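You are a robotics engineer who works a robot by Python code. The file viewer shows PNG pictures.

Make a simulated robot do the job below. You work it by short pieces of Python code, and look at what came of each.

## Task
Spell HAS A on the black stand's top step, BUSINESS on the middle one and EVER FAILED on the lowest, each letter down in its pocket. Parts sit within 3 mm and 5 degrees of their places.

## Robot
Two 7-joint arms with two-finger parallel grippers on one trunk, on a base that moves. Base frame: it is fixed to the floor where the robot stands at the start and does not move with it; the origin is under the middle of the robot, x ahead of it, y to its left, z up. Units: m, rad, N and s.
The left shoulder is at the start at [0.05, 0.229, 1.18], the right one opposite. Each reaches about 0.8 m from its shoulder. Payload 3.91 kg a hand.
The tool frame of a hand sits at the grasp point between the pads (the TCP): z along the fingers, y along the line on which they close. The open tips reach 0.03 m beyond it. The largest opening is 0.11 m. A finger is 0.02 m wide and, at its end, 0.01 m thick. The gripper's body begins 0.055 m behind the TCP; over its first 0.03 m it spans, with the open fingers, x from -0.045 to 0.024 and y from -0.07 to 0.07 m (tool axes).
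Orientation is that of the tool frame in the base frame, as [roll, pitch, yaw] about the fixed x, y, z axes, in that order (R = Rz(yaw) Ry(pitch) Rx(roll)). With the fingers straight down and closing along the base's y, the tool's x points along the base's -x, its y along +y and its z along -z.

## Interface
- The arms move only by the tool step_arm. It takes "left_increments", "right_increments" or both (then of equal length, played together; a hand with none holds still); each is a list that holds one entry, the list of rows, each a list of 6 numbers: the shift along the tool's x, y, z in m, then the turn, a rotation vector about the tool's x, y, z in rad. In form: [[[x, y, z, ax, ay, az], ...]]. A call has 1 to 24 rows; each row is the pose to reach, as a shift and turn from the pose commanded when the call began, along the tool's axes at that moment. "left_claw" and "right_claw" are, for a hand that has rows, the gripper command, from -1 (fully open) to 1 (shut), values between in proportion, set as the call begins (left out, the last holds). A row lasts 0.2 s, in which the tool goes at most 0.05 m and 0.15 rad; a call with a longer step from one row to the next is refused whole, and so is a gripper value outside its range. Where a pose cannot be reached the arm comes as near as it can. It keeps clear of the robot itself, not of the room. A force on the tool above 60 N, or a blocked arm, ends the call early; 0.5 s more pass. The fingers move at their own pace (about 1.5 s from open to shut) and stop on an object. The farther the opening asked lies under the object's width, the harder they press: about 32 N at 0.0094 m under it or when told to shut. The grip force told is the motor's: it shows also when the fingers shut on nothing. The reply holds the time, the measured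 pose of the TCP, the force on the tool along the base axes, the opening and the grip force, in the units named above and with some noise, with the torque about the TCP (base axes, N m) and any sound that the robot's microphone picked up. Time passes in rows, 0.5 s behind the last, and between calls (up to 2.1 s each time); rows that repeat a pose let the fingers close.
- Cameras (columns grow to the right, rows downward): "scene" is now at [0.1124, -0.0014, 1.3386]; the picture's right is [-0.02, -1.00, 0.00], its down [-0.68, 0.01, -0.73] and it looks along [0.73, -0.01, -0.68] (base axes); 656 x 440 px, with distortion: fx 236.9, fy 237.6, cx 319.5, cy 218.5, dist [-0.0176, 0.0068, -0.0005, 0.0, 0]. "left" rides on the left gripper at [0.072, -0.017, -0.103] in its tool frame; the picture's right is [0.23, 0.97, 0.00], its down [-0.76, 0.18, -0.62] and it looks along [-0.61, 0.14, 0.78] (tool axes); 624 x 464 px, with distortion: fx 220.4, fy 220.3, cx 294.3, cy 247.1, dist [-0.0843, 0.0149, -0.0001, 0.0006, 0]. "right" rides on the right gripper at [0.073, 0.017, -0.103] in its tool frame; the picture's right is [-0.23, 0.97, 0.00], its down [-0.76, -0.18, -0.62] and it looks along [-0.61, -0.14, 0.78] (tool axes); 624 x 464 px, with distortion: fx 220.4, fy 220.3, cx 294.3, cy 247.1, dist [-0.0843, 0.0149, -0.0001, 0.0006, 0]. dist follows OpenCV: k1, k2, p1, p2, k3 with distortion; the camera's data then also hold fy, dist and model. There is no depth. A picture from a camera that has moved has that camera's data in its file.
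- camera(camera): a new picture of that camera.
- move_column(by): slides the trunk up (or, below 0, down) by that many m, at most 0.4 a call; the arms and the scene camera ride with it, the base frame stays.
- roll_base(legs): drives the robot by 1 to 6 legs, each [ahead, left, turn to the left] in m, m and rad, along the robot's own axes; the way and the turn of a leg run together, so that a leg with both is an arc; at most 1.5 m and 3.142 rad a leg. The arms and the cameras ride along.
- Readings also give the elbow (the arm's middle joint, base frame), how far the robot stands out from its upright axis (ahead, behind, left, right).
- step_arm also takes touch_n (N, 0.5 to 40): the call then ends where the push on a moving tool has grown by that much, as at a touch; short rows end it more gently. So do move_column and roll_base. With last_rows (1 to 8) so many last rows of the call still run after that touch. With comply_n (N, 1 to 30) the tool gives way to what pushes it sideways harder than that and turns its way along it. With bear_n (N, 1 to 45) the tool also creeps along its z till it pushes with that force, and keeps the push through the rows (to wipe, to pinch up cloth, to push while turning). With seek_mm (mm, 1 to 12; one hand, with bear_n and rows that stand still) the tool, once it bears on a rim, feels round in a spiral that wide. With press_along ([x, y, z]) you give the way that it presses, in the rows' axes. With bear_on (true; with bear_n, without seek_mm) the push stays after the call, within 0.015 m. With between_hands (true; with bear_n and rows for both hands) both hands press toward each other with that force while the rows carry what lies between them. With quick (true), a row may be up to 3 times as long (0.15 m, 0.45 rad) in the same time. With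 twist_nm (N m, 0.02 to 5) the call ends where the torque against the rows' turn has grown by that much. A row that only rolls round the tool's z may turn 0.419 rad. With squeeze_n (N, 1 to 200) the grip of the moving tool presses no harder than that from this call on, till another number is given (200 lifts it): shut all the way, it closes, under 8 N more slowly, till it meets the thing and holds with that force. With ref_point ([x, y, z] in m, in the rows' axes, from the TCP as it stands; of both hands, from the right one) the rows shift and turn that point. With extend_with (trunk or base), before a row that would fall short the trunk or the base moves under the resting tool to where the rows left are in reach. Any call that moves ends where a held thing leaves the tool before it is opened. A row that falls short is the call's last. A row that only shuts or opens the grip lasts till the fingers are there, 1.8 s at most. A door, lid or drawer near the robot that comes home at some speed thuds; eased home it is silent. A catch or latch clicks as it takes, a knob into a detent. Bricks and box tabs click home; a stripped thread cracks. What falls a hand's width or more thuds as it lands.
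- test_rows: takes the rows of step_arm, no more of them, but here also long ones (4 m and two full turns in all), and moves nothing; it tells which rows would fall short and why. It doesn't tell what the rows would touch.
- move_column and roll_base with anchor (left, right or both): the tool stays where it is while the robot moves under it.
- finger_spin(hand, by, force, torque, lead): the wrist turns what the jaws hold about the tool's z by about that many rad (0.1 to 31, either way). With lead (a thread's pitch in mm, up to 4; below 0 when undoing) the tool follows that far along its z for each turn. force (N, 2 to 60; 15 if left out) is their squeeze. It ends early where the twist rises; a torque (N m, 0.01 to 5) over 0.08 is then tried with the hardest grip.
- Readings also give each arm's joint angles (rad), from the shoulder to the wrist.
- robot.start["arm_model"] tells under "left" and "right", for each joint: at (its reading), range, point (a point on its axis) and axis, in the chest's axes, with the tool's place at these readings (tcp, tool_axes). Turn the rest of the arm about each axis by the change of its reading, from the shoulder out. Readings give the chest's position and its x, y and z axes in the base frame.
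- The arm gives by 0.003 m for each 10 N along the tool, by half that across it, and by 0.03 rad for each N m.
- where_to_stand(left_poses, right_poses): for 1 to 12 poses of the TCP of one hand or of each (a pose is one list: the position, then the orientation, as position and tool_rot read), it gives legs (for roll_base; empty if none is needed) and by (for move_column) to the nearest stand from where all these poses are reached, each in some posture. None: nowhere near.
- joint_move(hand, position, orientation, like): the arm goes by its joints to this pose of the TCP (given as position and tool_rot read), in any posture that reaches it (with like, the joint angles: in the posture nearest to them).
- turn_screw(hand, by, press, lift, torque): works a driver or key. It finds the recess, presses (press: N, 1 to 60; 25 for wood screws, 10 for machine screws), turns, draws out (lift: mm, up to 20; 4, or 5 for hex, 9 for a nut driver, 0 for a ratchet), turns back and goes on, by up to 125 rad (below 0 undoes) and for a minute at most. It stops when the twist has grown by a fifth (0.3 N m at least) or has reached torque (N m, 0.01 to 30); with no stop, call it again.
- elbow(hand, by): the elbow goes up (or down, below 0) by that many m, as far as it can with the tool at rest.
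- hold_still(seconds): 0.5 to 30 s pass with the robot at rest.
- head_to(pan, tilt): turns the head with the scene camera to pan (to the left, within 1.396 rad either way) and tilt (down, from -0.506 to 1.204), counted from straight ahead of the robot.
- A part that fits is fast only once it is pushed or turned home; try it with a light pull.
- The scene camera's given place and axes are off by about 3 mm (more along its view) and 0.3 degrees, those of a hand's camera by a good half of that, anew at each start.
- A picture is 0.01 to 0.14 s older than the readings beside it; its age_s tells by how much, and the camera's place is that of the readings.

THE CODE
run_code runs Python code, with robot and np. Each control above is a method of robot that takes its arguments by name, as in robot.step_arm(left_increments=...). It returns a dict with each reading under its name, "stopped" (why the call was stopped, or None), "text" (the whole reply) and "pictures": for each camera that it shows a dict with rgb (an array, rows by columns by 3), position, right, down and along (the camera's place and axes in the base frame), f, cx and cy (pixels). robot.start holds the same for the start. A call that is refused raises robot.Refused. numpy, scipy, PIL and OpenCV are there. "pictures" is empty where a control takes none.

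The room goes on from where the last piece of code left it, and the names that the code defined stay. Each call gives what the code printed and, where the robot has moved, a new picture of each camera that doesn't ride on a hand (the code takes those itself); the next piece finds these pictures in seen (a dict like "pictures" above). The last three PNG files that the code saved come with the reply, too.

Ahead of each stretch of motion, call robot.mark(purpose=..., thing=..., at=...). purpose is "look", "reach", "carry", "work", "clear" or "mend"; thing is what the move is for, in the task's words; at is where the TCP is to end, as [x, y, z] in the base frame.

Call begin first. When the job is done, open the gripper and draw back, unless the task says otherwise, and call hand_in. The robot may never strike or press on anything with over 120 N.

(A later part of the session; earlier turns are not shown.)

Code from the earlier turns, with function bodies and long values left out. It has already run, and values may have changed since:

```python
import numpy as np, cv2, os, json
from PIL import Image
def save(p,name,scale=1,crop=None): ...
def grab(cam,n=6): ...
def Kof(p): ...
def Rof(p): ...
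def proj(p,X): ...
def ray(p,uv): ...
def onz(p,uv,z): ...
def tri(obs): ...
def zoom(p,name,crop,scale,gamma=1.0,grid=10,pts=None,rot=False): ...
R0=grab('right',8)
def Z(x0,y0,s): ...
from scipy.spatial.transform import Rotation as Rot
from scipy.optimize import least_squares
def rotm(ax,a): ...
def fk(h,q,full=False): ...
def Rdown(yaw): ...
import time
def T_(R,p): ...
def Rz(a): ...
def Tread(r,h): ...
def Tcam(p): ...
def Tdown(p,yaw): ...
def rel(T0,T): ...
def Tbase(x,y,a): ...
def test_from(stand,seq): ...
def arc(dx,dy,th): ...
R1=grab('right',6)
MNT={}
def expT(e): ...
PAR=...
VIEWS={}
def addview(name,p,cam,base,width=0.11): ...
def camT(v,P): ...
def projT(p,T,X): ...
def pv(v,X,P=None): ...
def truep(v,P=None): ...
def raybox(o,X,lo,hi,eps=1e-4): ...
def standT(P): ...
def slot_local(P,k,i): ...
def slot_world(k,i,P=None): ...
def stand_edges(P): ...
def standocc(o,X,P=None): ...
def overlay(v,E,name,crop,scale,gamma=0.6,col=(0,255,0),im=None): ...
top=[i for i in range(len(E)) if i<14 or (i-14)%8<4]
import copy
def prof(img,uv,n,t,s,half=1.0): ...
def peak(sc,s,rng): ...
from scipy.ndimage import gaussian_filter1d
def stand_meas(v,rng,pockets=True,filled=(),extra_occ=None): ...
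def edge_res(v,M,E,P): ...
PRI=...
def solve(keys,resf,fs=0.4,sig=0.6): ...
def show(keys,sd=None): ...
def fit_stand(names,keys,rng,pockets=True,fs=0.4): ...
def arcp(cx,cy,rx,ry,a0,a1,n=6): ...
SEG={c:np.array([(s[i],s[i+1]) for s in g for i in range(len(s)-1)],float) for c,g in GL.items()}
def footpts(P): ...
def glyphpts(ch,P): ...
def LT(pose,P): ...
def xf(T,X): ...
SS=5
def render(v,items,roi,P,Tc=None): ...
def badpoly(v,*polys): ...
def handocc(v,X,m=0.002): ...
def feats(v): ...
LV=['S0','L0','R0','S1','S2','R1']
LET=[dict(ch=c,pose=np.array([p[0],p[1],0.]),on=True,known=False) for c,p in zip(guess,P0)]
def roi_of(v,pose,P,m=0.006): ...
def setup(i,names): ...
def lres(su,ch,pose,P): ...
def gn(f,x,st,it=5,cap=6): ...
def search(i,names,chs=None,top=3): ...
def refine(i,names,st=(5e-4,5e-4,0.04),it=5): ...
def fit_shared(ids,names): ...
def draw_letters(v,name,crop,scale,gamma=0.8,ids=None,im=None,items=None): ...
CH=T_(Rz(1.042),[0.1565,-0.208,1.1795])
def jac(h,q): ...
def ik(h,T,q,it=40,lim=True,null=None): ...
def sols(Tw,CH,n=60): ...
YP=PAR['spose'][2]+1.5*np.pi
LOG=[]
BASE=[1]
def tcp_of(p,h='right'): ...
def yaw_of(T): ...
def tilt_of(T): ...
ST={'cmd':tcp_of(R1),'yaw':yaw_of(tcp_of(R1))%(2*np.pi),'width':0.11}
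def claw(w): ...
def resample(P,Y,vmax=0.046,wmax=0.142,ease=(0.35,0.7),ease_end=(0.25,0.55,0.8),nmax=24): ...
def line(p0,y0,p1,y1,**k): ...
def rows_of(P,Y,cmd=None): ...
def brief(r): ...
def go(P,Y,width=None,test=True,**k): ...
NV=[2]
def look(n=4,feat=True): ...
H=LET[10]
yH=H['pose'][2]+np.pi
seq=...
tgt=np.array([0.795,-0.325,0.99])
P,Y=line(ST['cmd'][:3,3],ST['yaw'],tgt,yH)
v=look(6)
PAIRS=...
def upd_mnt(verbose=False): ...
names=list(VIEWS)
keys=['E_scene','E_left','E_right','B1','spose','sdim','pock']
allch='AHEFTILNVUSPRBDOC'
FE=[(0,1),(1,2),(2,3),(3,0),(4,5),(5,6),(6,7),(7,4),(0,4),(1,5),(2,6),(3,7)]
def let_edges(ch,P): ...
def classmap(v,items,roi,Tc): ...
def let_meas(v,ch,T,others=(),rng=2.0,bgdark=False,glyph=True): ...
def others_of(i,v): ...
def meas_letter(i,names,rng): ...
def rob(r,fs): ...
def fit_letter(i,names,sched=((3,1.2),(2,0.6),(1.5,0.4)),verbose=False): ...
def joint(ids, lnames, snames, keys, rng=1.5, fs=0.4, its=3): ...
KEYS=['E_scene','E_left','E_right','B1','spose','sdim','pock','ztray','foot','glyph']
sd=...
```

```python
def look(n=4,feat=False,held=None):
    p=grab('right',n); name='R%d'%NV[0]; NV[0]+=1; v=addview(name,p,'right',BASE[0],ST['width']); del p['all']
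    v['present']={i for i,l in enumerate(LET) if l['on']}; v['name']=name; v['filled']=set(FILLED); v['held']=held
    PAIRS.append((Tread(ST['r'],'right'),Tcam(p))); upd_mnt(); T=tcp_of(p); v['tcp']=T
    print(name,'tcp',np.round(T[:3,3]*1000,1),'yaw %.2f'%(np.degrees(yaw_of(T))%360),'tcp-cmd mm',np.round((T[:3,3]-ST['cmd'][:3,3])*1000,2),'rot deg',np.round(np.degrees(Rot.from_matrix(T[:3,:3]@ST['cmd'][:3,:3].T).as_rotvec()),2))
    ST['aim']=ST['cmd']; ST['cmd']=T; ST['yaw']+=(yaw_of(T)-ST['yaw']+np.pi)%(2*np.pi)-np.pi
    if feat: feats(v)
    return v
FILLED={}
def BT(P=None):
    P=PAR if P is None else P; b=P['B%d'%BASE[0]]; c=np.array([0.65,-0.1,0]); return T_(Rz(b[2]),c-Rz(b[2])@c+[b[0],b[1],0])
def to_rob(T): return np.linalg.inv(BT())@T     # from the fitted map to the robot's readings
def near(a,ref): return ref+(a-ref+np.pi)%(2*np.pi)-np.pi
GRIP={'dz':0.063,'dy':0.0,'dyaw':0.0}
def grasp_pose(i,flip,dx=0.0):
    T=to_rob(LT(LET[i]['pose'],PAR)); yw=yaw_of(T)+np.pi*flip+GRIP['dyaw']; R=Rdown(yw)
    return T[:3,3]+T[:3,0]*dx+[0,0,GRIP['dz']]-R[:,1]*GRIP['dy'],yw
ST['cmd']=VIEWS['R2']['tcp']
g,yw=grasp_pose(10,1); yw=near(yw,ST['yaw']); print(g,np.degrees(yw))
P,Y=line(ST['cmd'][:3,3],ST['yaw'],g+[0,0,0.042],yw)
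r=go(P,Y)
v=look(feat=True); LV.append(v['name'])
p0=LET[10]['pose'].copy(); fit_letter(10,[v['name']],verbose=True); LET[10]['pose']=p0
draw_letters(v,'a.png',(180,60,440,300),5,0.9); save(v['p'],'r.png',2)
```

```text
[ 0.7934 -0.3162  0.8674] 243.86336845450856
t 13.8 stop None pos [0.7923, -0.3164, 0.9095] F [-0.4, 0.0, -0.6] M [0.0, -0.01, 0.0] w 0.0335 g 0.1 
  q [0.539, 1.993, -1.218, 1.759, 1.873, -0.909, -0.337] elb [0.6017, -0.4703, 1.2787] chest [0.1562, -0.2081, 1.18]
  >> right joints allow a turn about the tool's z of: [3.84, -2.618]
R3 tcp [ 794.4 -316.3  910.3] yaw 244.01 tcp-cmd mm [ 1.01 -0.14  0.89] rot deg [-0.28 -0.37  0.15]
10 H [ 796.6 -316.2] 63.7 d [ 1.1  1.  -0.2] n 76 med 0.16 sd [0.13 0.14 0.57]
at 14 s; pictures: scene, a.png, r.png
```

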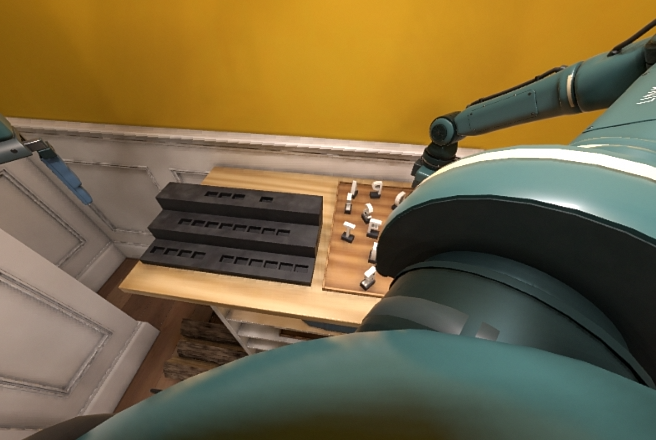

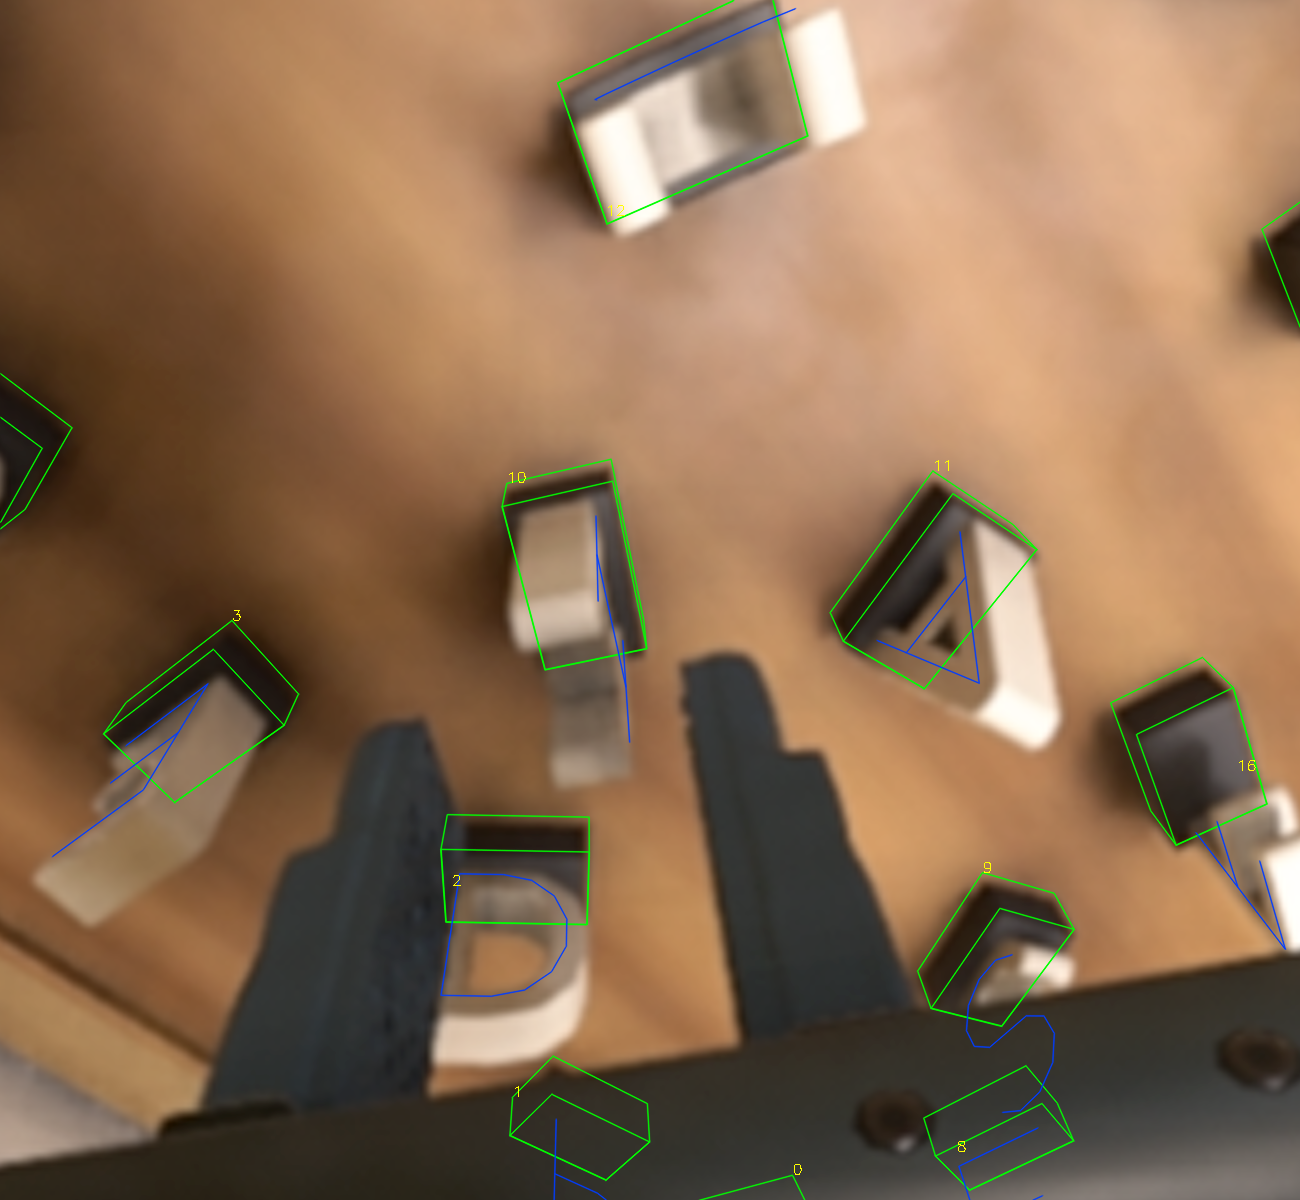

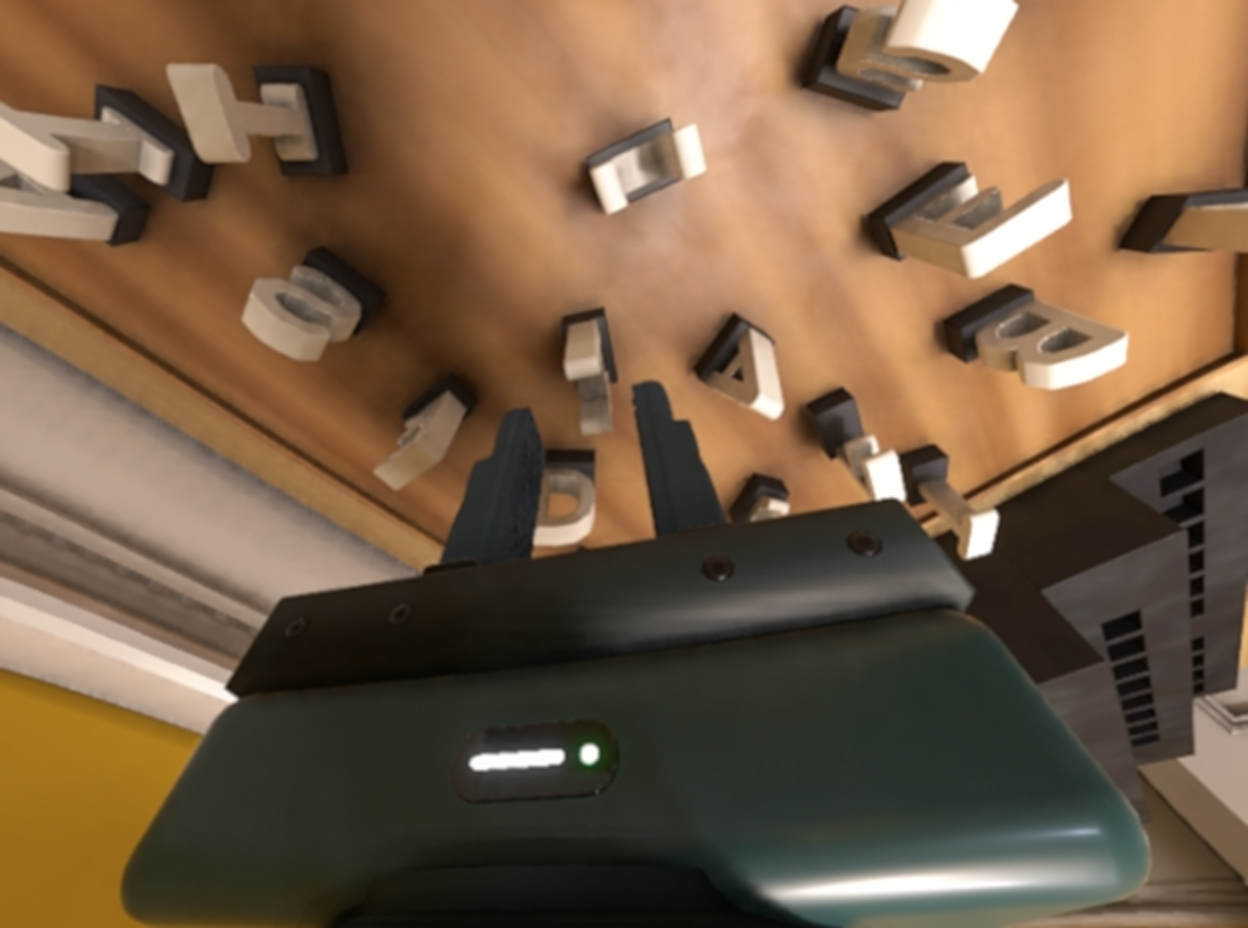

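```python
def camT(v,P):
    T=v['T']@expT(P['E_'+v['cam']])
    k='V_'+v.get('name','')
    if k in P: T=T@expT(P[k])
    k='B%d'%v['base']
    if k in P:
        b=P[k]; c=np.array([0.65,-0.1,0]); T=T_(Rz(b[2]),c-Rz(b[2])@c+[b[0],b[1],0])@T
    return T
for n,v in VIEWS.items(): v['name']=n
for it in range(3):
    sd=joint(range(24),LV,list(VIEWS),KEYS,2.5 if it<1 else 1.5)
show(KEYS,sd)
BK=(copy.deepcopy(PAR),copy.deepcopy(LET))
VK=[]
for n in VIEWS:
    PAR['V_'+n]=np.zeros(6); PRI['V_'+n]=(np.zeros(6),np.r_[[.001]*3,[.003]*3]); VK.append('V_'+n)
for it in range(3): sd=joint(range(24),LV,list(VIEWS),KEYS+VK,1.5)
show(KEYS+VK,sd)
upd_mnt(True)
```

```text
med stand 0.102 letters 0.231 7337
med stand 0.101 letters 0.223 7446
med stand 0.102 letters 0.222 7485
E_scene [ 0.3   4.59  8.49 -1.65 -0.4   1.37] +-[0.43 0.89 0.8  0.66 0.56 0.3 ]
E_left [ 0.29 -1.56 -0.66  2.86  6.11 -6.31] +-[0.4  0.78 0.93 0.92 0.61 0.43]
E_right [  2.46  -1.89  -3.84 -10.98  -1.63  -2.67] +-[0.3  0.72 0.9  0.48 0.32 0.21]
B1 [ 2.21 -1.01  2.01] +-[0.26 0.26 0.46]
spose [501.84 149.97  99.76 798.73] +-[0.29 0.32 0.55 1.13]
sdim [451.59  70.18  18.44  45.39] +-[0.39 0.07 0.2  0.07]
pock [39.19 31.99 22.64 33.94  0.47 11.18  0.22] +-[0.05 0.24 0.19 0.09 0.2  0.16 0.26]
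ztray [805.06] +-[1.11]
foot [32.05 19.98 14.04] +-[0.07 0.07 0.15]
glyph [11.89 39.48  3.82 11.83  3.07] +-[0.1  0.27 0.08 0.12 0.24]
med stand 0.075 letters 0.141 7497
med stand 0.070 letters 0.139 7343
med stand 0.071 letters 0.140 7344
E_scene [-0.15  2.83  8.32 -2.53  1.81  2.06] +-[1.22 1.35 1.35 1.9  2.04 1.95]
E_left [-0.28 -1.06 -0.61  1.85  2.23 -2.58] +-[1.13 1.19 1.18 1.95 1.98 1.98]
E_right [ 0.25  1.03 -2.53 -2.14  1.34 -0.21] +-[1.12 1.17 1.16 1.49 1.61 1.72]
B1 [ 0.85 -2.19 -1.42] +-[1.14 1.25 1.93]
spose [502.2  148.84  95.6  799.93] +-[1.22 1.28 2.14 1.5 ]
sdim [450.76  70.25  18.54  45.17] +-[1.12 0.18 0.21 0.13]
pock [39.11 32.59 21.21 34.7   0.22 11.14 -0.04] +-[0.1  0.33 0.22 0.12 0.22 0.16 0.26]
ztray [805.35] +-[1.48]
foot [32.04 19.95 13.94] +-[0.1  0.08 0.14]
glyph [11.86 39.48  3.77 11.99  3.23] +-[0.11 0.3  0.08 0.12 0.24]
V_S0 [-0.24 -0.06 -0.14 -0.49  1.14  1.22] +-[0.87 0.86 0.75 1.89 1.94 1.91]
V_L0 [ 0.18 -0.45  0.01  0.41  1.42 -0.6 ] +-[0.83 0.82 0.77 2.   1.99 2.03]
V_R0 [-0.16  0.38  0.32  0.98  0.05  0.33] +-[0.81 0.8  0.73 1.93 1.83 1.78]
V_S1 [ 0.3   0.38  1.46 -0.33  0.2  -0.62] +-[0.83 0.83 0.73 1.85 1.86 1.77]
V_S2 [-0.07 -0.02 -0.39 -0.08 -0.68  0.14] +-[0.87 0.86 0.75 1.93 1.91 1.76]
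V_L1 [-0.28  0.08 -0.22  1.44  0.81 -1.98] +-[0.85 0.84 0.8  2.13 2.18 2.03]
V_R1 [ 0.72  1.02 -1.05 -0.66 -0.86 -1.18] +-[0.71 0.68 0.6  1.8  1.5  1.49]
V_R2 [-0.49  0.3  -0.24 -1.12  1.57  1.17] +-[0.64 0.61 0.57 1.63 1.47 1.47]
V_R3 [ 0.02 -1.35  0.09 -1.35  0.58 -0.54] +-[0.63 0.63 0.57 1.66 1.47 1.47]
[  72.0466   17.4663 -102.1444] [ 0.5271 -0.4889 -1.2749]
[  72.443    17.4727 -102.4622] [ 2.0241 -0.2818 -1.4361]
[  72.0845   16.9245 -103.01  ] [-1.4534 -0.4207  0.1437]
[  71.4511   16.8312 -102.71  ] [-1.4534 -0.4207  0.1437]
[  70.4679   15.0727 -103.7174] [0.3556 1.6121 2.4237]
at 14 s; pictures: none, as the robot has not moved
```

```python
VPRI=(np.zeros(6),np.r_[[.0006]*3,[.0013]*3])
for k in VK: PRI[k]=VPRI
def joint(ids,lnames,snames,keys,rng=1.5,fs=0.4,free_letters=True,quiet=False):
    ms={i:meas_letter(i,lnames,rng) for i in ids}; ms={i:m for i,m in ms.items() if sum(len(M) for v,M in m)>6}
    Ms={n:stand_meas(VIEWS[n],rng,True,VIEWS[n].get('filled',()),VIEWS[n].get('occ')) for n in snames}; Ms={n:M for n,M in Ms.items() if len(M)}
    vn=sorted(set(Ms)|{v['name'] for m in ms.values() for v,M in m}); vi={n:j for j,n in enumerate(vn)}
    for n in vn: PAR.setdefault('V_'+n,np.zeros(6))
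    sz=np.cumsum([0]+[len(PAR[k]) for k in keys]); ng=sz[-1]; nv=6*len(vn); nl=3*len(ms) if free_letters else 0
    def un(x):
        P=dict(PAR)
        for k,a,b in zip(keys,sz[:-1],sz[1:]): P[k]=x[a:b]
        return P
    def allres(P,dp=np.zeros(3)):
        E=stand_edges(P); o=[edge_res(VIEWS[n],M,E,P) for n,M in Ms.items()]; Ec={}
        for i,m in ms.items():
            ch=LET[i]['ch']
            if ch not in Ec: Ec[ch]=let_edges(ch,P)
            E=xf(LT(LET[i]['pose']+dp,P),Ec[ch]); o+=[edge_res(v,M,E,P) for v,M in m]
        return np.concatenate(o)
    own=np.concatenate([np.full(len(M),-1) for M in Ms.values()]+[np.full(len(M),j) for j,m in enumerate(ms.values()) for v,M in m])
    vw=np.concatenate([np.full(len(M),vi[n]) for n,M in Ms.items()]+[np.full(len(M),vi[v['name']]) for m in ms.values() for v,M in m])
    w0=np.concatenate([np.ones(len(M)) for M in Ms.values()]+[M[:,8] for m in ms.values() for v,M in m])
    x=np.concatenate([PAR[k] for k in keys]+[np.zeros(0)]); r=allres(PAR); J=np.zeros((len(r),ng+nv+nl),np.float64); ar=np.arange(len(r))
    for a in range(ng): J[:,a]=(allres(un(x+1e-5*np.eye(ng)[a]))-r)/1e-5
    for a in range(6):
        P=dict(PAR)
        for n in vn: P['V_'+n]=PAR['V_'+n]+1e-5*np.eye(6)[a]
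        J[ar,ng+6*vw+a]=(allres(P)-r)/1e-5
    if nl:
        for a in range(3):
            col=(allres(PAR,1e-5*np.eye(3)[a])-r)/1e-5; sel=own>=0; J[ar[sel],ng+nv+3*own[sel]+a]=col[sel]
    m0=np.concatenate([PRI[k][0] if k in PRI else PAR[k] for k in keys]+[np.zeros(0)])
    iv=np.concatenate([1/PRI[k][1]**2 if k in PRI else np.full(len(PAR[k]),1/0.02**2) for k in keys]+[np.tile(1/VPRI[1]**2,len(vn)),np.tile([1e4,1e4,25],nl//3)])
    d=np.zeros(J.shape[1]); off=np.concatenate([x-m0]+[PAR['V_'+n] for n in vn]+[np.zeros(nl)])
    from scipy import sparse
    Js=sparse.csr_matrix(J)
    for _ in range(10):
        e=r+Js@d; w=w0**2/(1+(e/fs)**2)/0.5**2; A=(Js.T@sparse.diags(w)@Js).toarray()+np.diag(iv); d=-np.linalg.solve(A,Js.T@(w*r)+iv*off)
    PAR.update({k:np.array(a) for k,a in un(x+d[:ng]).items()})
    for j,n in enumerate(vn): PAR['V_'+n]=PAR['V_'+n]+d[ng+6*j:ng+6*j+6]
    if nl:
        for j,i in enumerate(ms): LET[i]['pose']=LET[i]['pose']+d[ng+nv+3*j:ng+nv+3*j+3]
    sd=np.sqrt(np.diag(np.linalg.inv(A)))*1000; e=r+Js@d
    if not quiet: print('med stand %.3f (%d) letters %.3f (%d)'%(np.median(np.abs(e[own<0])) if (own<0).any() else 0,(own<0).sum(),np.median(np.abs(e[own>=0])) if (own>=0).any() else 0,(own>=0).sum()))
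    return {k:sd[a:b] for k,a,b in zip(keys,sz[:-1],sz[1:])}
for it in range(2): sd=joint(range(24),LV,list(VIEWS),KEYS)
show(KEYS,sd)
def actual(v): return to_rob(camT(v,PAR))@np.linalg.inv(MNT['right']@expT(PAR['E_right']))
def dT(A,C): return np.round((A[:3,3]-C[:3,3])*1000,2),np.round(np.degrees(Rot.from_matrix(A[:3,:3]@C[:3,:3].T).as_rotvec()),2)
A0=np.array([[-0.5029,-0.8643,-0.0025,0.6319],[-0.8643,0.5029,0.0005,-0.0297],[0.0009,0.0024,-1,1.0546],[0,0,0,1]]); u,s_,vt=np.linalg.svd(A0[:3,:3]); A0[:3,:3]=u@vt
C0=Tdown([0.632,-0.0297,1.0552],np.pi+1.0423); C1=C0@np.linalg.inv(A0)@Tdown(tgt,yH); C2=C1@np.linalg.inv(VIEWS['R2']['tcp'])@ST['aim']
for n,C in (('R1',C0),('R2',C1),('R3',C2)): print(n,dT(actual(VIEWS[n]),C),tilt_of(C),tilt_of(actual(VIEWS[n])))
for r,C in zip(LOG,(C1,C2)):
    p,R=fk('right',r['right_joint angles']); print('fk',dT(CH@T_(R,p),C),'read',dT(Tread(r,'right'),C))
```

```text
med stand 0.071 (3015) letters 0.140 (4342)
med stand 0.072 (3032) letters 0.140 (4359)
E_scene [ 0.4   3.17  8.68 -2.65  1.48  1.93] +-[0.92 1.17 1.13 1.13 1.3  1.19]
E_left [-0.52 -1.67 -0.96  2.6   3.42 -4.05] +-[0.94 1.07 1.09 1.29 1.34 1.35]
E_right [ 0.54  0.87 -2.95 -2.81  1.59 -0.6 ] +-[0.93 1.04 1.08 0.88 1.07 1.19]
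B1 [ 0.6  -1.83 -0.47] +-[0.87 0.94 1.05]
spose [501.52 148.38  96.75 800.39] +-[0.98 1.01 1.55 1.32]
sdim [450.16  70.16  18.5   45.11] +-[0.82 0.13 0.17 0.1 ]
pock [39.05 32.53 21.2  34.64  0.21 11.09 -0.01] +-[0.08 0.27 0.18 0.1  0.18 0.13 0.21]
ztray [805.87] +-[1.31]
foot [32.   19.92 13.92] +-[0.08 0.06 0.12]
glyph [11.84 39.44  3.77 11.97  3.23] +-[0.09 0.24 0.07 0.1  0.2 ]
R1 (array([-0.44,  0.23,  0.81]), array([ 0.  , -0.03,  0.02])) [-0.  0. -0.] [ 0.0017 -0.0256 -0.    ]
R2 (array([ 0.54, -0.06,  0.37]), array([ 0.22,  0.21, -0.32])) [-0.0268 -0.144  -0.0001] [0.1886 0.0619 0.0002]
R3 (array([ 1.04, -0.6 ,  0.29]), array([-0.15, -0.22, -0.17])) [-0.1078 -0.165   0.    ] [-0.2617 -0.3833  0.0003]
fk (array([-1.72,  0.07, -0.6 ]), array([ 0.2 ,  0.19, -0.33])) read (array([ 1.09, -0.32,  0.65]), array([ 0.12,  0.2 , -0.38]))
fk (array([-1.86,  0.17, -0.94]), array([-0.09, -0.15, -0.11])) read (array([-0.48, -0.28,  0.33]), array([-0.08, -0.23, -0.06]))
at 14 s; pictures: none, as the robot has not moved
```

```python
def localize(v,rngs=(3.0,1.5),quiet=True):
    ids=[i for i in v['present'] if i!=14 or LET[14].get('sure')]
    for rng in rngs: joint(ids,[v['name']],[v['name']],[],rng,0.8 if rng>2 else 0.4,free_letters=False,quiet=quiet or rng>2)
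def look(n=4,feat=False,held=None,loc=True):
    p=grab('right',n); name='R%d'%NV[0]; NV[0]+=1; v=addview(name,p,'right',BASE[0],ST['width']); del p['all']
    v['present']={i for i,l in enumerate(LET) if l['on']}; v['name']=name; v['filled']=set(FILLED); v['held']=held; v['cmd']=ST['cmd'].copy()
    v['placed']=[(LET[i]['ch'],slotT(*s)) for s,i in FILLED.items()]; v['occ']=letocc
    if loc: localize(v,quiet=False)
    A=actual(v); ST['act']=A
    print(name,'tcp',np.round(A[:3,3]*1000,1),'yaw %.2f'%(np.degrees(yaw_of(A))%360),'act-cmd',*dT(A,ST['cmd']),'V',np.round(PAR.get('V_'+name,np.zeros(6))*1000,1))
    if feat: feats(v)
    return v
def slotT(k,i,P=None):
    P=PAR if P is None else P
    return T_(Rz(P['spose'][2]-np.pi/2),slot_world(k,i,P)-[0,0,P['pock'][5]])
def toolT(v,P=None):
    P=PAR if P is None else P
    return camT(v,P)@np.linalg.inv(MNT['right']@expT(P['E_right']))
def letocc(v,X):
    o=camT(v,PAR)[:3,3]; occ=np.zeros(len(X),bool); Ts=[T for c,T in v.get('placed',[])]+[LT(LET[i]['pose'],PAR) for i in v.get('present',[]) if LET[i]['pose'][1]>-0.25]
    if v.get('held') is not None: Ts.append(toolT(v)@v['held'][1])
    for T in Ts:
        Ti=np.linalg.inv(T); oi=xf(Ti,o); Xi=xf(Ti,X)
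        occ|=raybox(oi,Xi,(-0.0185,-0.0125,-0.002),(0.0185,0.0125,0.016),-0.02)|raybox(oi,Xi,(-0.0185,-0.0085,0.01),(0.0185,0.0085,0.064))
    return occ
def corrected(p,yw,gain=1.0):
    A,C=ST['act'],ST['cmd']
    return np.array(p)-gain*(A[:3,3]-C[:3,3]), yw-gain*((yaw_of(A)-yaw_of(C)+np.pi)%(2*np.pi)-np.pi)
ST['cmd']=C2; ST['yaw']=yaw_of(C2)%(2*np.pi); ST['act']=actual(VIEWS['R3'])
g,yw=grasp_pose(10,1); g,yw=corrected(g,near(yw,ST['yaw'])); print(g,np.degrees(yw))
P,Y=line(ST['cmd'][:3,3],ST['yaw'],g,yw,vmax=0.025)
r=go(P,Y)
v=look(); LV.append(v['name'])
Tl=np.linalg.inv(toolT(v))@LT(LET[10]['pose'],PAR); print(Tl)
draw_letters(v,'a.png',(200,100,420,300),6,0.9)
```

```text
[ 0.7921 -0.3155  0.8686] 244.01418879675938
t 14.8 stop None pos [0.7918, -0.3153, 0.8686] F [0.1, -0.4, -0.2] M [-0.02, -0.02, 0.02] w 0.0335 g 0.0 
  q [0.513, 1.911, -1.272, 1.714, 1.841, -0.831, -0.325] elb [0.6216, -0.4629, 1.2562] chest [0.1563, -0.208, 1.18]
  >> right joints allow a turn about the tool's z of: [3.84, -2.618]
med stand 0.251 (9) letters 0.205 (1066)
R4 tcp [ 792.8 -316.2  869. ] yaw 244.07 act-cmd [ 0.64 -0.68  0.44] [ 0.06 -0.01  0.06] V [-1.5  0.2  1.1 -0.8  1.   1.3]
[[-1.     -0.0039 -0.001  -0.0002]
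 [-0.0039  1.      0.0004 -0.0004]
 [ 0.001   0.0004 -1.      0.0631]
 [ 0.      0.      0.      1.    ]]
at 15 s; pictures: scene, a.png
```

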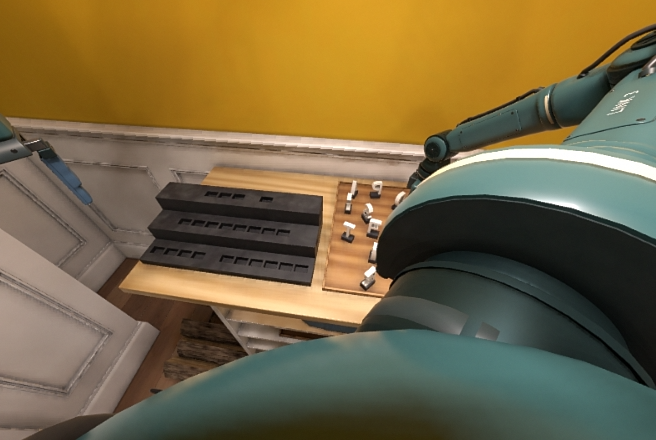

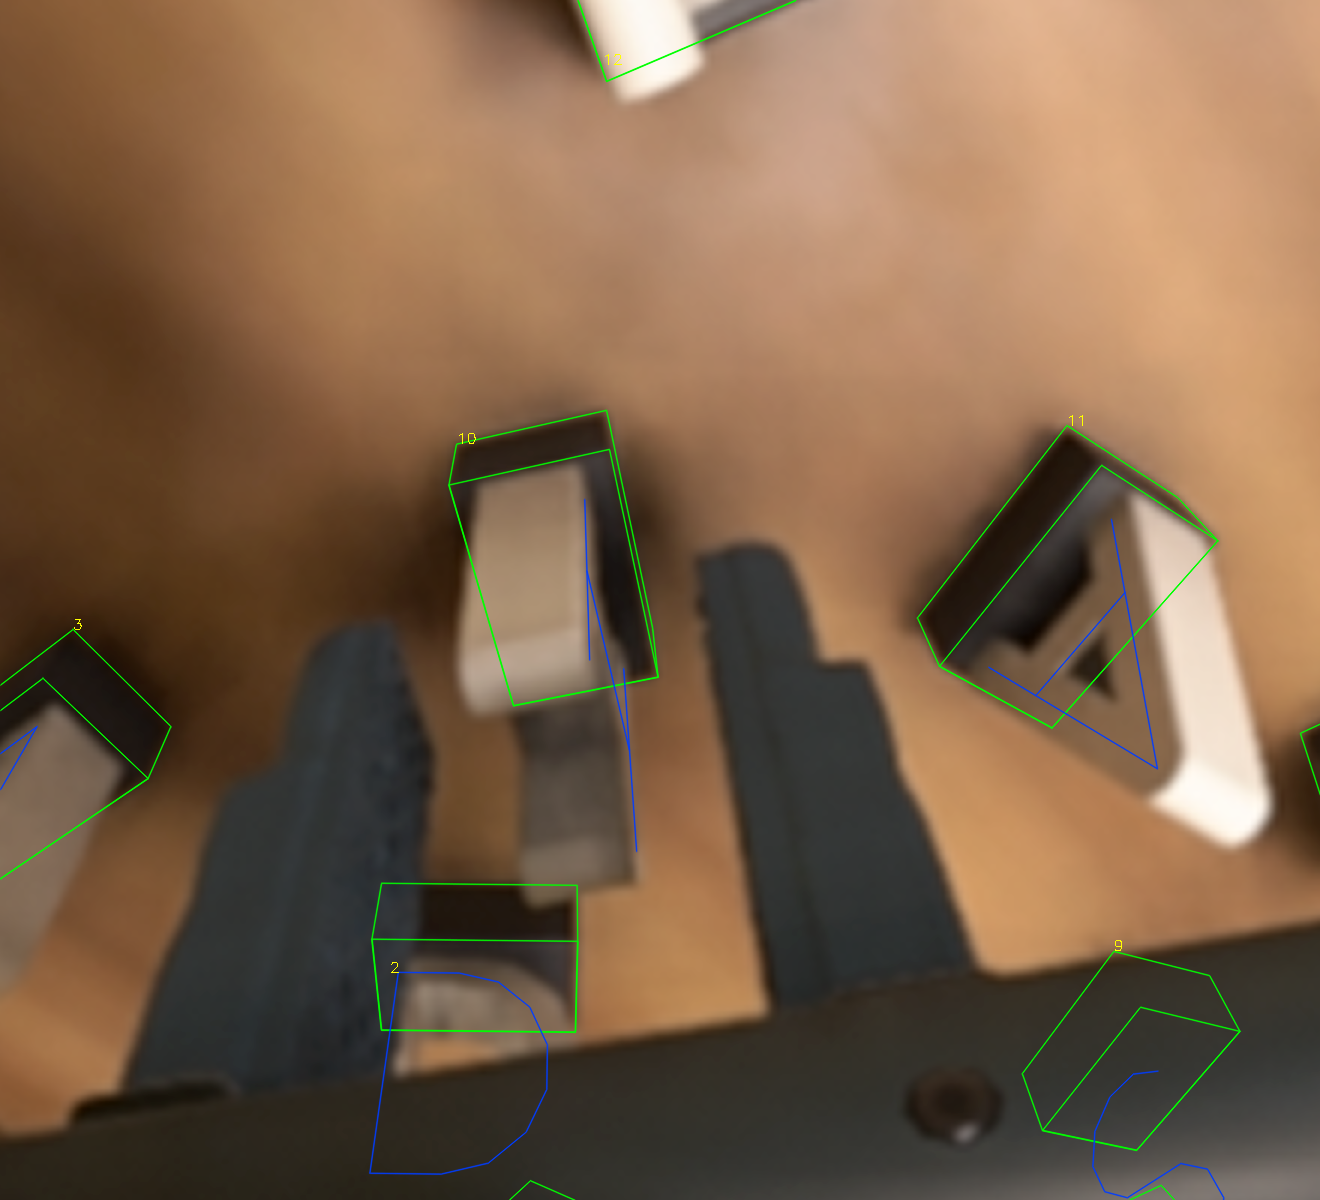

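```python
def hold(width,n=1,**k):
    r=robot.step_arm(right_increments=[[[0.0]*6]*n],right_claw=claw(width),**k); LOG.append(r); ST['r']=r; ST['width']=r['right_width']; brief(r); return r
def fit_held(v,ch,Th,dof=(0,1,5),bgdark=False,sched=((3,1.0),(2,0.5),(1.5,0.4)),prior=(1.5,1.5,1.0,1,1.5,1.5),glyph=True):
    # Th: the letter's frame in the tool's frame; steps about the letter's middle, in mm and degrees
    Tt=toolT(v); El=let_edges(ch,PAR); sc=np.array([1e-3]*3+[np.pi/180]*3); tot=np.zeros(6); dof=list(dof); T0=Th.copy()
    def mk(d):
        e=np.zeros(6); e[dof]=d; return T0@expT(e*sc)
    d=np.zeros(len(dof))
    for rng,fs in sched:
        M=let_meas(v,ch,Tt@mk(d),[],rng,bgdark,glyph)
        s=least_squares(lambda d:np.r_[rob(edge_res(v,M,xf(Tt@mk(d),El),PAR),fs)*M[:,8]/0.5,d/np.array(prior)[dof]],d,method='lm'); d=s.x
    r=edge_res(v,M,xf(Tt@mk(d),El),PAR); T=mk(d)
    print('held',np.round(T[:3,3]*1000,2),'yaw %.2f'%np.degrees(np.arctan(T[1,0]/T[0,0])),'d',np.round(d,2),'sd',np.round(np.sqrt(np.diag(np.linalg.inv(s.jac.T@s.jac))),2),'n',(M[:,0]<12).sum(),(M[:,0]>=12).sum(),'med %.2f'%np.median(np.abs(r)))
    v['M']=M
    return T
def draw_held(v,ch,Th,name,crop=(230,120,370,280),scale=8,gamma=0.7,im=None):
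    im=draw_letters(v,None,crop,scale,gamma,items=[('',ch,toolT(v)@Th)],im=im)
    if 'M' in v:
        for u in v['M']: cv2.circle(im,tuple(np.int32((u[4:6]-crop[:2]+.5)*scale)),2,(255,0,0),-1)
    if name: Image.fromarray(im).save(name)
    return im
Tb=fit_held(v,'H',Tl)
r=hold(0.0)
LET[10]['on']=False
v=look(); Th=np.linalg.inv(toolT(v))@LT(LET[10]['pose'],PAR)
Th=fit_held(v,'H',Th); draw_held(v,'H',Th,'a.png')
fit_held(v,'H',Th,dof=range(6))
```

```text
held [-0.22 -0.7  63.15] yaw 1.02 d [ 0.04 -0.34 -0.8 ] sd [0.11 0.08 0.35] n 46 59 med 0.23
t 15.6 stop None pos [0.7918, -0.3154, 0.8687] F [0.2, 0.6, -0.1] M [-0.03, 0.0, -0.03] w 0.0115 g 31.9 
  q [0.513, 1.911, -1.271, 1.714, 1.841, -0.831, -0.325] elb [0.6216, -0.4629, 1.2562] chest [0.1562, -0.2081, 1.18]
  >> right joints allow a turn about the tool's z of: [3.84, -2.618]
med stand 0.547 (11) letters 0.179 (943)
R5 tcp [ 792.9 -316.4  869.1] yaw 244.06 act-cmd [ 0.73 -0.83  0.54] [ 0.05 -0.01  0.04] V [-1.6  0.2  1.1 -0.5  1.3  1.5]
held [-0.27 -0.8  63.25] yaw 0.06 d [-0.02 -0.61  0.16] sd [0.11 0.16 0.74] n 31 14 med 0.09
held [-0.24 -0.8  63.19] yaw 0.03 d [-0.03 -0.    0.06 -0.01  0.11  0.03] sd [0.32 0.17 0.9  0.52 1.15 0.75] n 31 14 med 0.07
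at 16 s; pictures: scene, a.png
```

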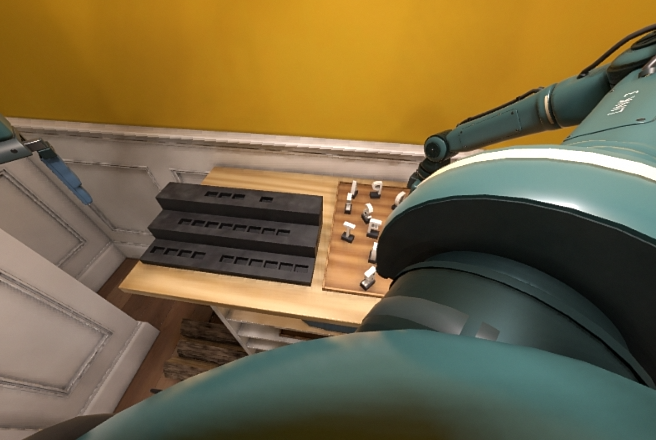

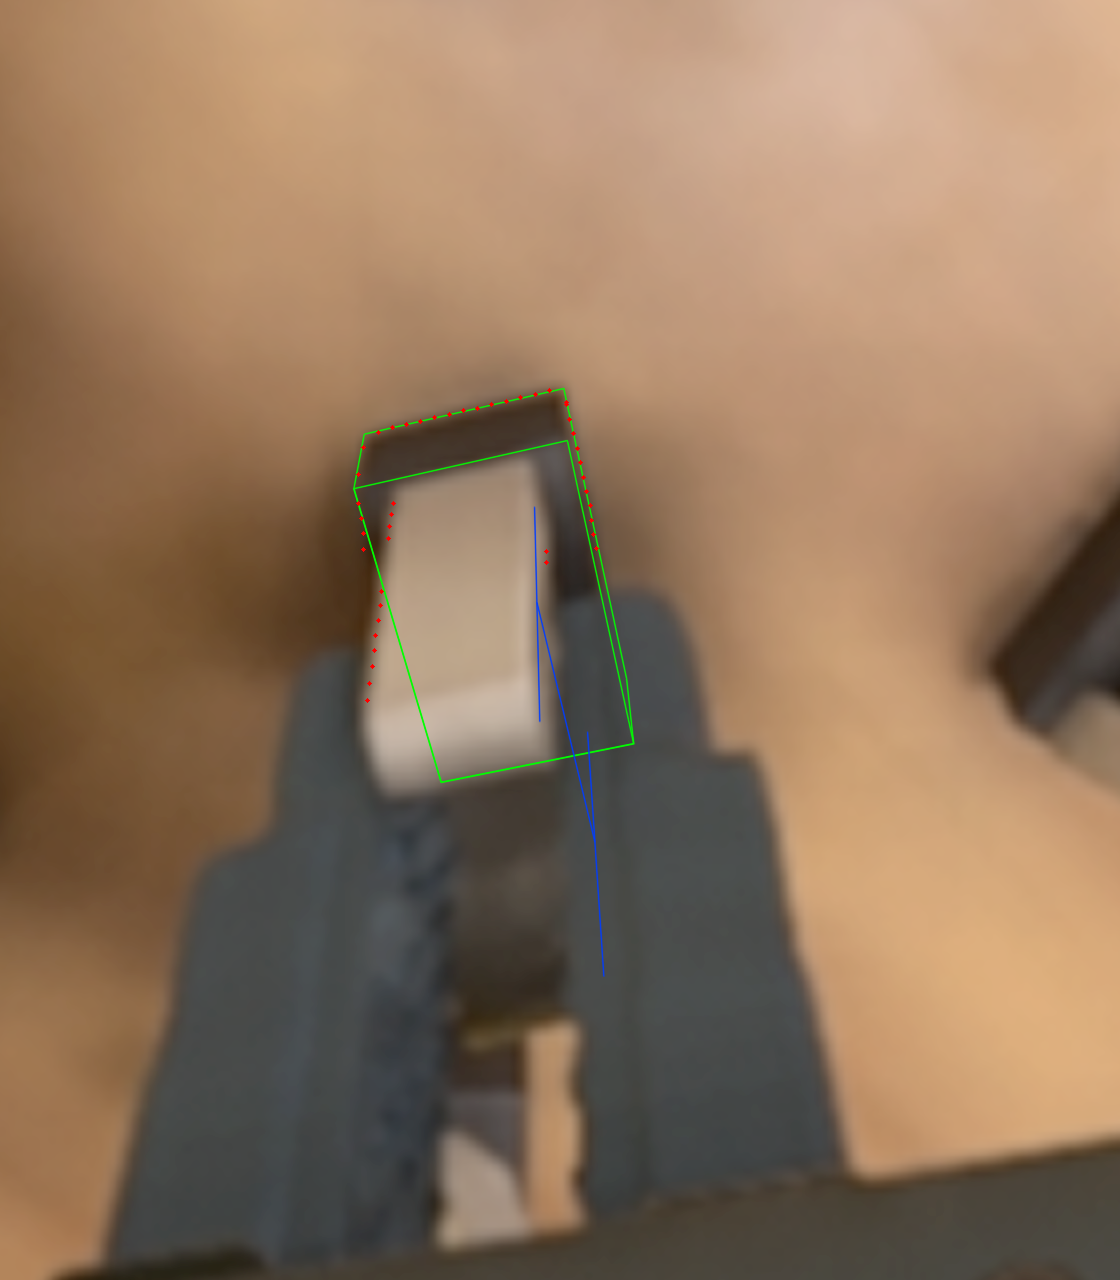

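```python
def boxpts(lo,hi,d=0.008):
    ax=[np.linspace(a,b,max(2,int(np.ceil((b-a)/d))+1)) for a,b in zip(lo,hi)]
    G=np.stack(np.meshgrid(*ax,indexing='ij'),-1); m=np.zeros(G.shape[:3],bool); m[[0,-1]]=True; m[:,[0,-1]]=True; m[:,:,[0,-1]]=True
    return G[m]
def handpts(width):
    w=width/2; o=[]
    for s in (1,-1):
        for x,y0,y1,z0,z1 in ((0.010,0,0.010,0.004,0.03),(0.010,0,0.016,-0.055,0.004)):
            ys=sorted([s*(w+y0),s*(w+y1)]); o.append(boxpts((-x,ys[0],z0),(x,ys[1],z1),0.01))
    b=boxpts((-0.045,-0.07,-0.085),(0.024,0.07,-0.055),0.012); o.append(b[b[:,2]>-0.06])
    o.append(boxpts((0.05,-0.01,-0.125),(0.10,0.045,-0.088),0.025))
    return np.vstack(o)
LPTS=np.vstack([boxpts((-.016,-.01,0),(.016,.01,.014),0.008),boxpts((-.016,-.006,.014),(.016,.006,.061),0.012)])
def obstacles(skip=()):
    O=[]; Ts=[(i,LT(l['pose'],PAR)) for i,l in enumerate(LET) if l['on']]+[(i,slotT(*s)) for s,i in FILLED.items()]
    for i,T in Ts:
        if i in skip: continue
        Ti=np.linalg.inv(to_rob(T)); O+=[(Ti,np.array([0,0,.007]),np.array([.016,.01,.007]),i),(Ti,np.array([0,0,.0375]),np.array([.016,.006,.0235]),i)]
    Ti=np.linalg.inv(to_rob(standT(PAR))); Lw,d,h0,hs=PAR['sdim']
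    for k in range(3): O.append((Ti,np.array([(k+.5)*d,0,(h0+k*hs)/2]),np.array([d/2,Lw/2,(h0+k*hs)/2]),'step%d'%k))
    return O
def clearance(P,Y,pts,O):
    X=np.stack([pts@Rdown(y).T+p for p,y in zip(P,Y)]); D=np.full(len(P),0.1); who=[None]*len(P)
    for Ti,c,h,nm in O:
        q=np.abs(xf(Ti,P)-c)-h; sel=np.where(np.linalg.norm(np.maximum(q[:,:2],0),axis=1)<0.125)[0]
        if not len(sel): continue
        q=np.abs(X[sel]@Ti[:3,:3].T+Ti[:3,3]-c)-h; d=(np.linalg.norm(np.maximum(q,0),axis=-1)+np.minimum(q.max(-1),0)).min(1)
        for j,dd in zip(sel,d):
            if dd<D[j]: D[j]=dd; who[j]=nm
    return D,who
def curve(p0,y0,p1,y1,h0,h1,v0,v1,via=None):
    # straight up by v0, a rounded arch with corner heights h0 and h1, straight down by v1
    p0,p1=np.array(p0,float),np.array(p1,float); up=np.array([0,0,1.]); a=p0+up*v0; d=p1+up*v1; b=p0+up*h0; c=p1+up*h1
    t=np.linspace(0,1,30)[1:,None]; bz=lambda A,B,C:(1-t)**2*A+2*t*(1-t)*B+t*t*C
    if via is None:
        L=np.linalg.norm(c-b); u=(c-b)/L; b2=b+u*min(0.45*L,max(3*(h0-v0),0.01)); c2=c-u*min(0.45*L,max(3*(h1-v1),0.01)); mid=b2+(c2-b2)*t
    else:
        m=(b+c)/2+via; b2=b+(m-b)*min(0.6,max(3*(h0-v0),0.01)/np.linalg.norm(m-b)); c2=c+(m-c)*min(0.6,max(3*(h1-v1),0.01)/np.linalg.norm(m-c)); mid=bz(b2,m,c2)
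    P=np.vstack([p0,p0+(a-p0)*t,bz(a,b,b2),mid,bz(c2,c,d),d+(p1-d)*t])
    s=np.r_[0,np.cumsum(np.linalg.norm(np.diff(P,axis=0),axis=1))]; s0=v0*0.8; s1=s[-1]-v1-0.002
    x=np.clip((s-s0)/(s1-s0),0,1); return P,y0+(y1-y0)*x
def plan(p0,y0,p1,y1,pts,O,margin=0.014,v0s=(0.03,0.045,0.06),v1s=(0.008,0.025,0.045),vias=(None,)):
    D0=clearance(np.array([p0,p1]),[y0,y1],pts,O)[0]; cands=[]
    for v0 in v0s:
        for e0 in (0.02,0.04,0.065,0.095,0.13):
            for v1 in v1s:
                for e1 in (0.012,0.03,0.05,0.08,0.115):
                    for via in vias:
                        P,Y=curve(p0,y0,p1,y1,v0+e0,v1+e1,v0,v1,via); cands.append((np.linalg.norm(np.diff(P,axis=0),axis=1).sum()-0.15*(min(e0,.04)+min(e1,.03)),P,Y,(v0,e0,v1,e1,via)))
    cands.sort(key=lambda c:c[0]); lastbad=[]
    for L,P,Y,inf in cands:
        s=np.r_[0,np.cumsum(np.maximum(np.linalg.norm(np.diff(P,axis=0),axis=1),np.abs(np.diff(Y))*0.05))]
        def chk(t):
            Q=np.stack([np.interp(t,s,P[:,k]) for k in range(3)],1); W=np.interp(t,s,Y); D,who=clearance(Q,W,pts,O)
            n0=np.linalg.norm(Q[:,:2]-p0[:2],axis=1)+np.abs(W-y0)*0.02; n1=np.linalg.norm(Q[:,:2]-p1[:2],axis=1)+np.abs(W-y1)*0.02
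            need=np.minimum(margin,np.minimum(D0[0]-0.001+0.5*n0,D0[1]-0.001+0.5*n1)); return D-need,D,who
        if lastbad and chk(np.array(lastbad[-4:])*s[-1])[0].min()<0: continue
        t=np.linspace(0,s[-1],int(s[-1]/0.008)); m,D,who=chk(t)
        if m.min()>=0:
            print('plan',inf,'len %.3f'%s[-1],'ends',np.round(D0*1000,1),'zmax %.3f'%P[:,2].max()); return P,Y
        lastbad.append(t[m.argmin()]/s[-1])
    raise RuntimeError('no path')
def place_pose(k,i,Th,h):
    # TCP place and yaw that put the foot's underside h above the pocket's rim
    S=to_rob(slotT(k,i)); yh=np.arctan2(Th[1,0],Th[0,0]); yw=yaw_of(S)+yh
    return S[:3,3]+[0,0,PAR['pock'][5]+h]-Rdown(yw)@Th[:3,3],yw
def symm(Th): return Th@T_(Rz(np.pi),[0,0,0]) if Th[0,0]<0 else Th
Th=symm(Th); HELD=('H',Th)
p1,y1=place_pose(2,0,Th,0.009); y1=near(y1,YP); print(p1,np.degrees(y1))
t0=time.time()
P,Y=plan(ST['cmd'][:3,3],ST['yaw'],p1,y1,np.vstack([handpts(0.012),xf(Th,LPTS)]),obstacles(),v0s=(0.045,0.06))
P,Y=resample(P,Y); print(time.time()-t0,len(P)); print(np.c_[P,np.degrees(Y)])
print(robot.test_rows(right_increments=[rows_of(P,Y)])['text'])
```

```text
[0.6666 0.2447 0.9814] 275.6266623330777
plan (0.045, 0.065, 0.008, 0.012, None) len 0.661 ends [30.8  9. ] zmax 1.000
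0.14638161659240723 17
[[  0.7921  -0.3155   0.8844 244.0142]
 [  0.7921  -0.3154   0.9159 244.5978]
 [  0.7869  -0.2921   0.9521 246.9172]
 [  0.7779  -0.2518   0.9696 249.2365]
 [  0.7682  -0.2087   0.9788 251.5559]
 [  0.7584  -0.165    0.9839 253.8752]
 [  0.7486  -0.1211   0.9865 256.1946]
 [  0.7387  -0.0771   0.9883 258.5139]
 [  0.7289  -0.0332   0.9901 260.8333]
 [  0.719    0.0108   0.9918 263.1527]
 [  0.7091   0.0548   0.9936 265.472 ]
 [  0.6993   0.0987   0.9954 267.7914]
 [  0.6894   0.1427   0.9972 270.1107]
 [  0.6796   0.1867   0.999  272.4301]
 [  0.6717   0.2218   1.     274.2855]
 [  0.6667   0.244    0.9925 275.5612]
 [  0.6666   0.2447   0.9814 275.6267]]
every row is in reach
at 16 s; pictures: scene
```

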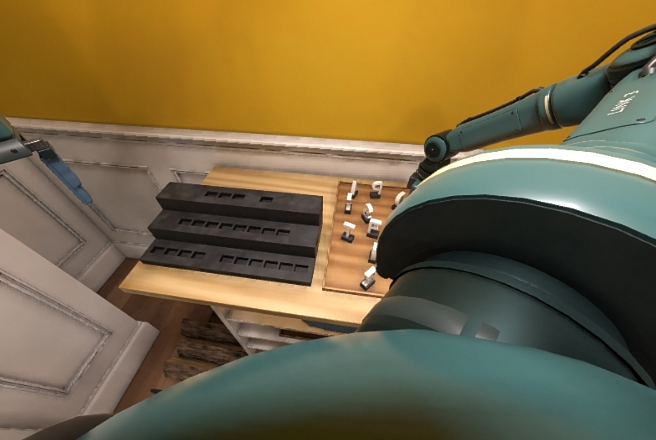

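```python
def densify(p0,y0,P,Y,n=5):
    P=np.vstack([p0,P]); Y=np.r_[y0,Y]; t=np.arange(0,len(P)-1+1e-6,1/n); i=np.arange(len(P))
    Q=np.stack([np.interp(t,i,P[:,k]) for k in range(3)],1); W=np.interp(t,i,Y)
    return gaussian_filter1d(Q,n*0.4,axis=0,mode='nearest'),gaussian_filter1d(W,n*0.4,mode='nearest')
def route(p1,y1,pts,O,margin=0.02,**k):
    p0,y0=ST['cmd'][:3,3],ST['yaw']
    P,Y=resample(*plan(p0,y0,p1,y1,pts,O,margin,**k)); Q,W=densify(p0,y0,P,Y); D,who=clearance(Q,W,pts,O)
    far=(np.linalg.norm(Q[:,:2]-p0[:2],axis=1)>0.012)&(np.linalg.norm(Q[:,:2]-p1[:2],axis=1)>0.012); j=np.where(far,D,1).argmin(); j2=D.argmin()
    print('rows',len(P),'min clear %.1f mm to %s; overall %.1f to %s'%(D[j]*1000,who[j],D[j2]*1000,who[j2]))
    return P,Y
P,Y=route(p1,y1,np.vstack([handpts(0.012),xf(Th,LPTS)]),obstacles(),v0s=(0.045,0.06),v1s=(0.012,0.025))
robot.mark(purpose='carry',thing='letter H',at=[float(x) for x in p1-[0,0,0.02]])
r=go(P,Y)
v=look(held=HELD); save(v['p'],'r.png',2)
E=stand_edges(PAR); im=overlay(v,E[top],None,(200,40,420,280),6,0.5,(255,255,0))
Th2=fit_held(v,'H',Th,bgdark=True); draw_held(v,'H',Th,'a.png',(200,40,420,280),6,im=im)
zoom(v['p'],'b.png',(240,100,360,240),10,0.5)
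```

```text
plan (0.045, 0.065, 0.012, 0.03, None) len 0.674 ends [30.8  9. ] zmax 1.018
rows 17 min clear 25.6 mm to step2; overall 10.8 to step2
t 19.4 stop None pos [0.6677, 0.2447, 0.9824] F [0.6, 0.8, -1.1] M [0.01, -0.01, -0.02] w 0.0115 g 31.5 
  q [1.45, 0.202, -1.145, 0.522, 1.159, -1.663, -0.351] elb [0.5733, -0.039, 1.1535] chest [0.1563, -0.2081, 1.18]
  >> right joints allow a turn about the tool's z of: [3.316, -2.618]
med stand 0.158 (143) letters 0.000 (0)
R6 tcp [667.6 246.1 981.4] yaw 275.63 act-cmd [1.01 1.39 0.08] [-0.18 -0.28  0.01] V [ 0.2 -0.3 -0.9  1.1  0.9 -1.3]
held [-0.41  1.29 63.25] yaw 0.04 d [-0.14 -2.09  0.02] sd [0.19 0.17 0.88] n 23 0 med 0.07
at 19 s; pictures: scene, r.png, a.png, b.png
```

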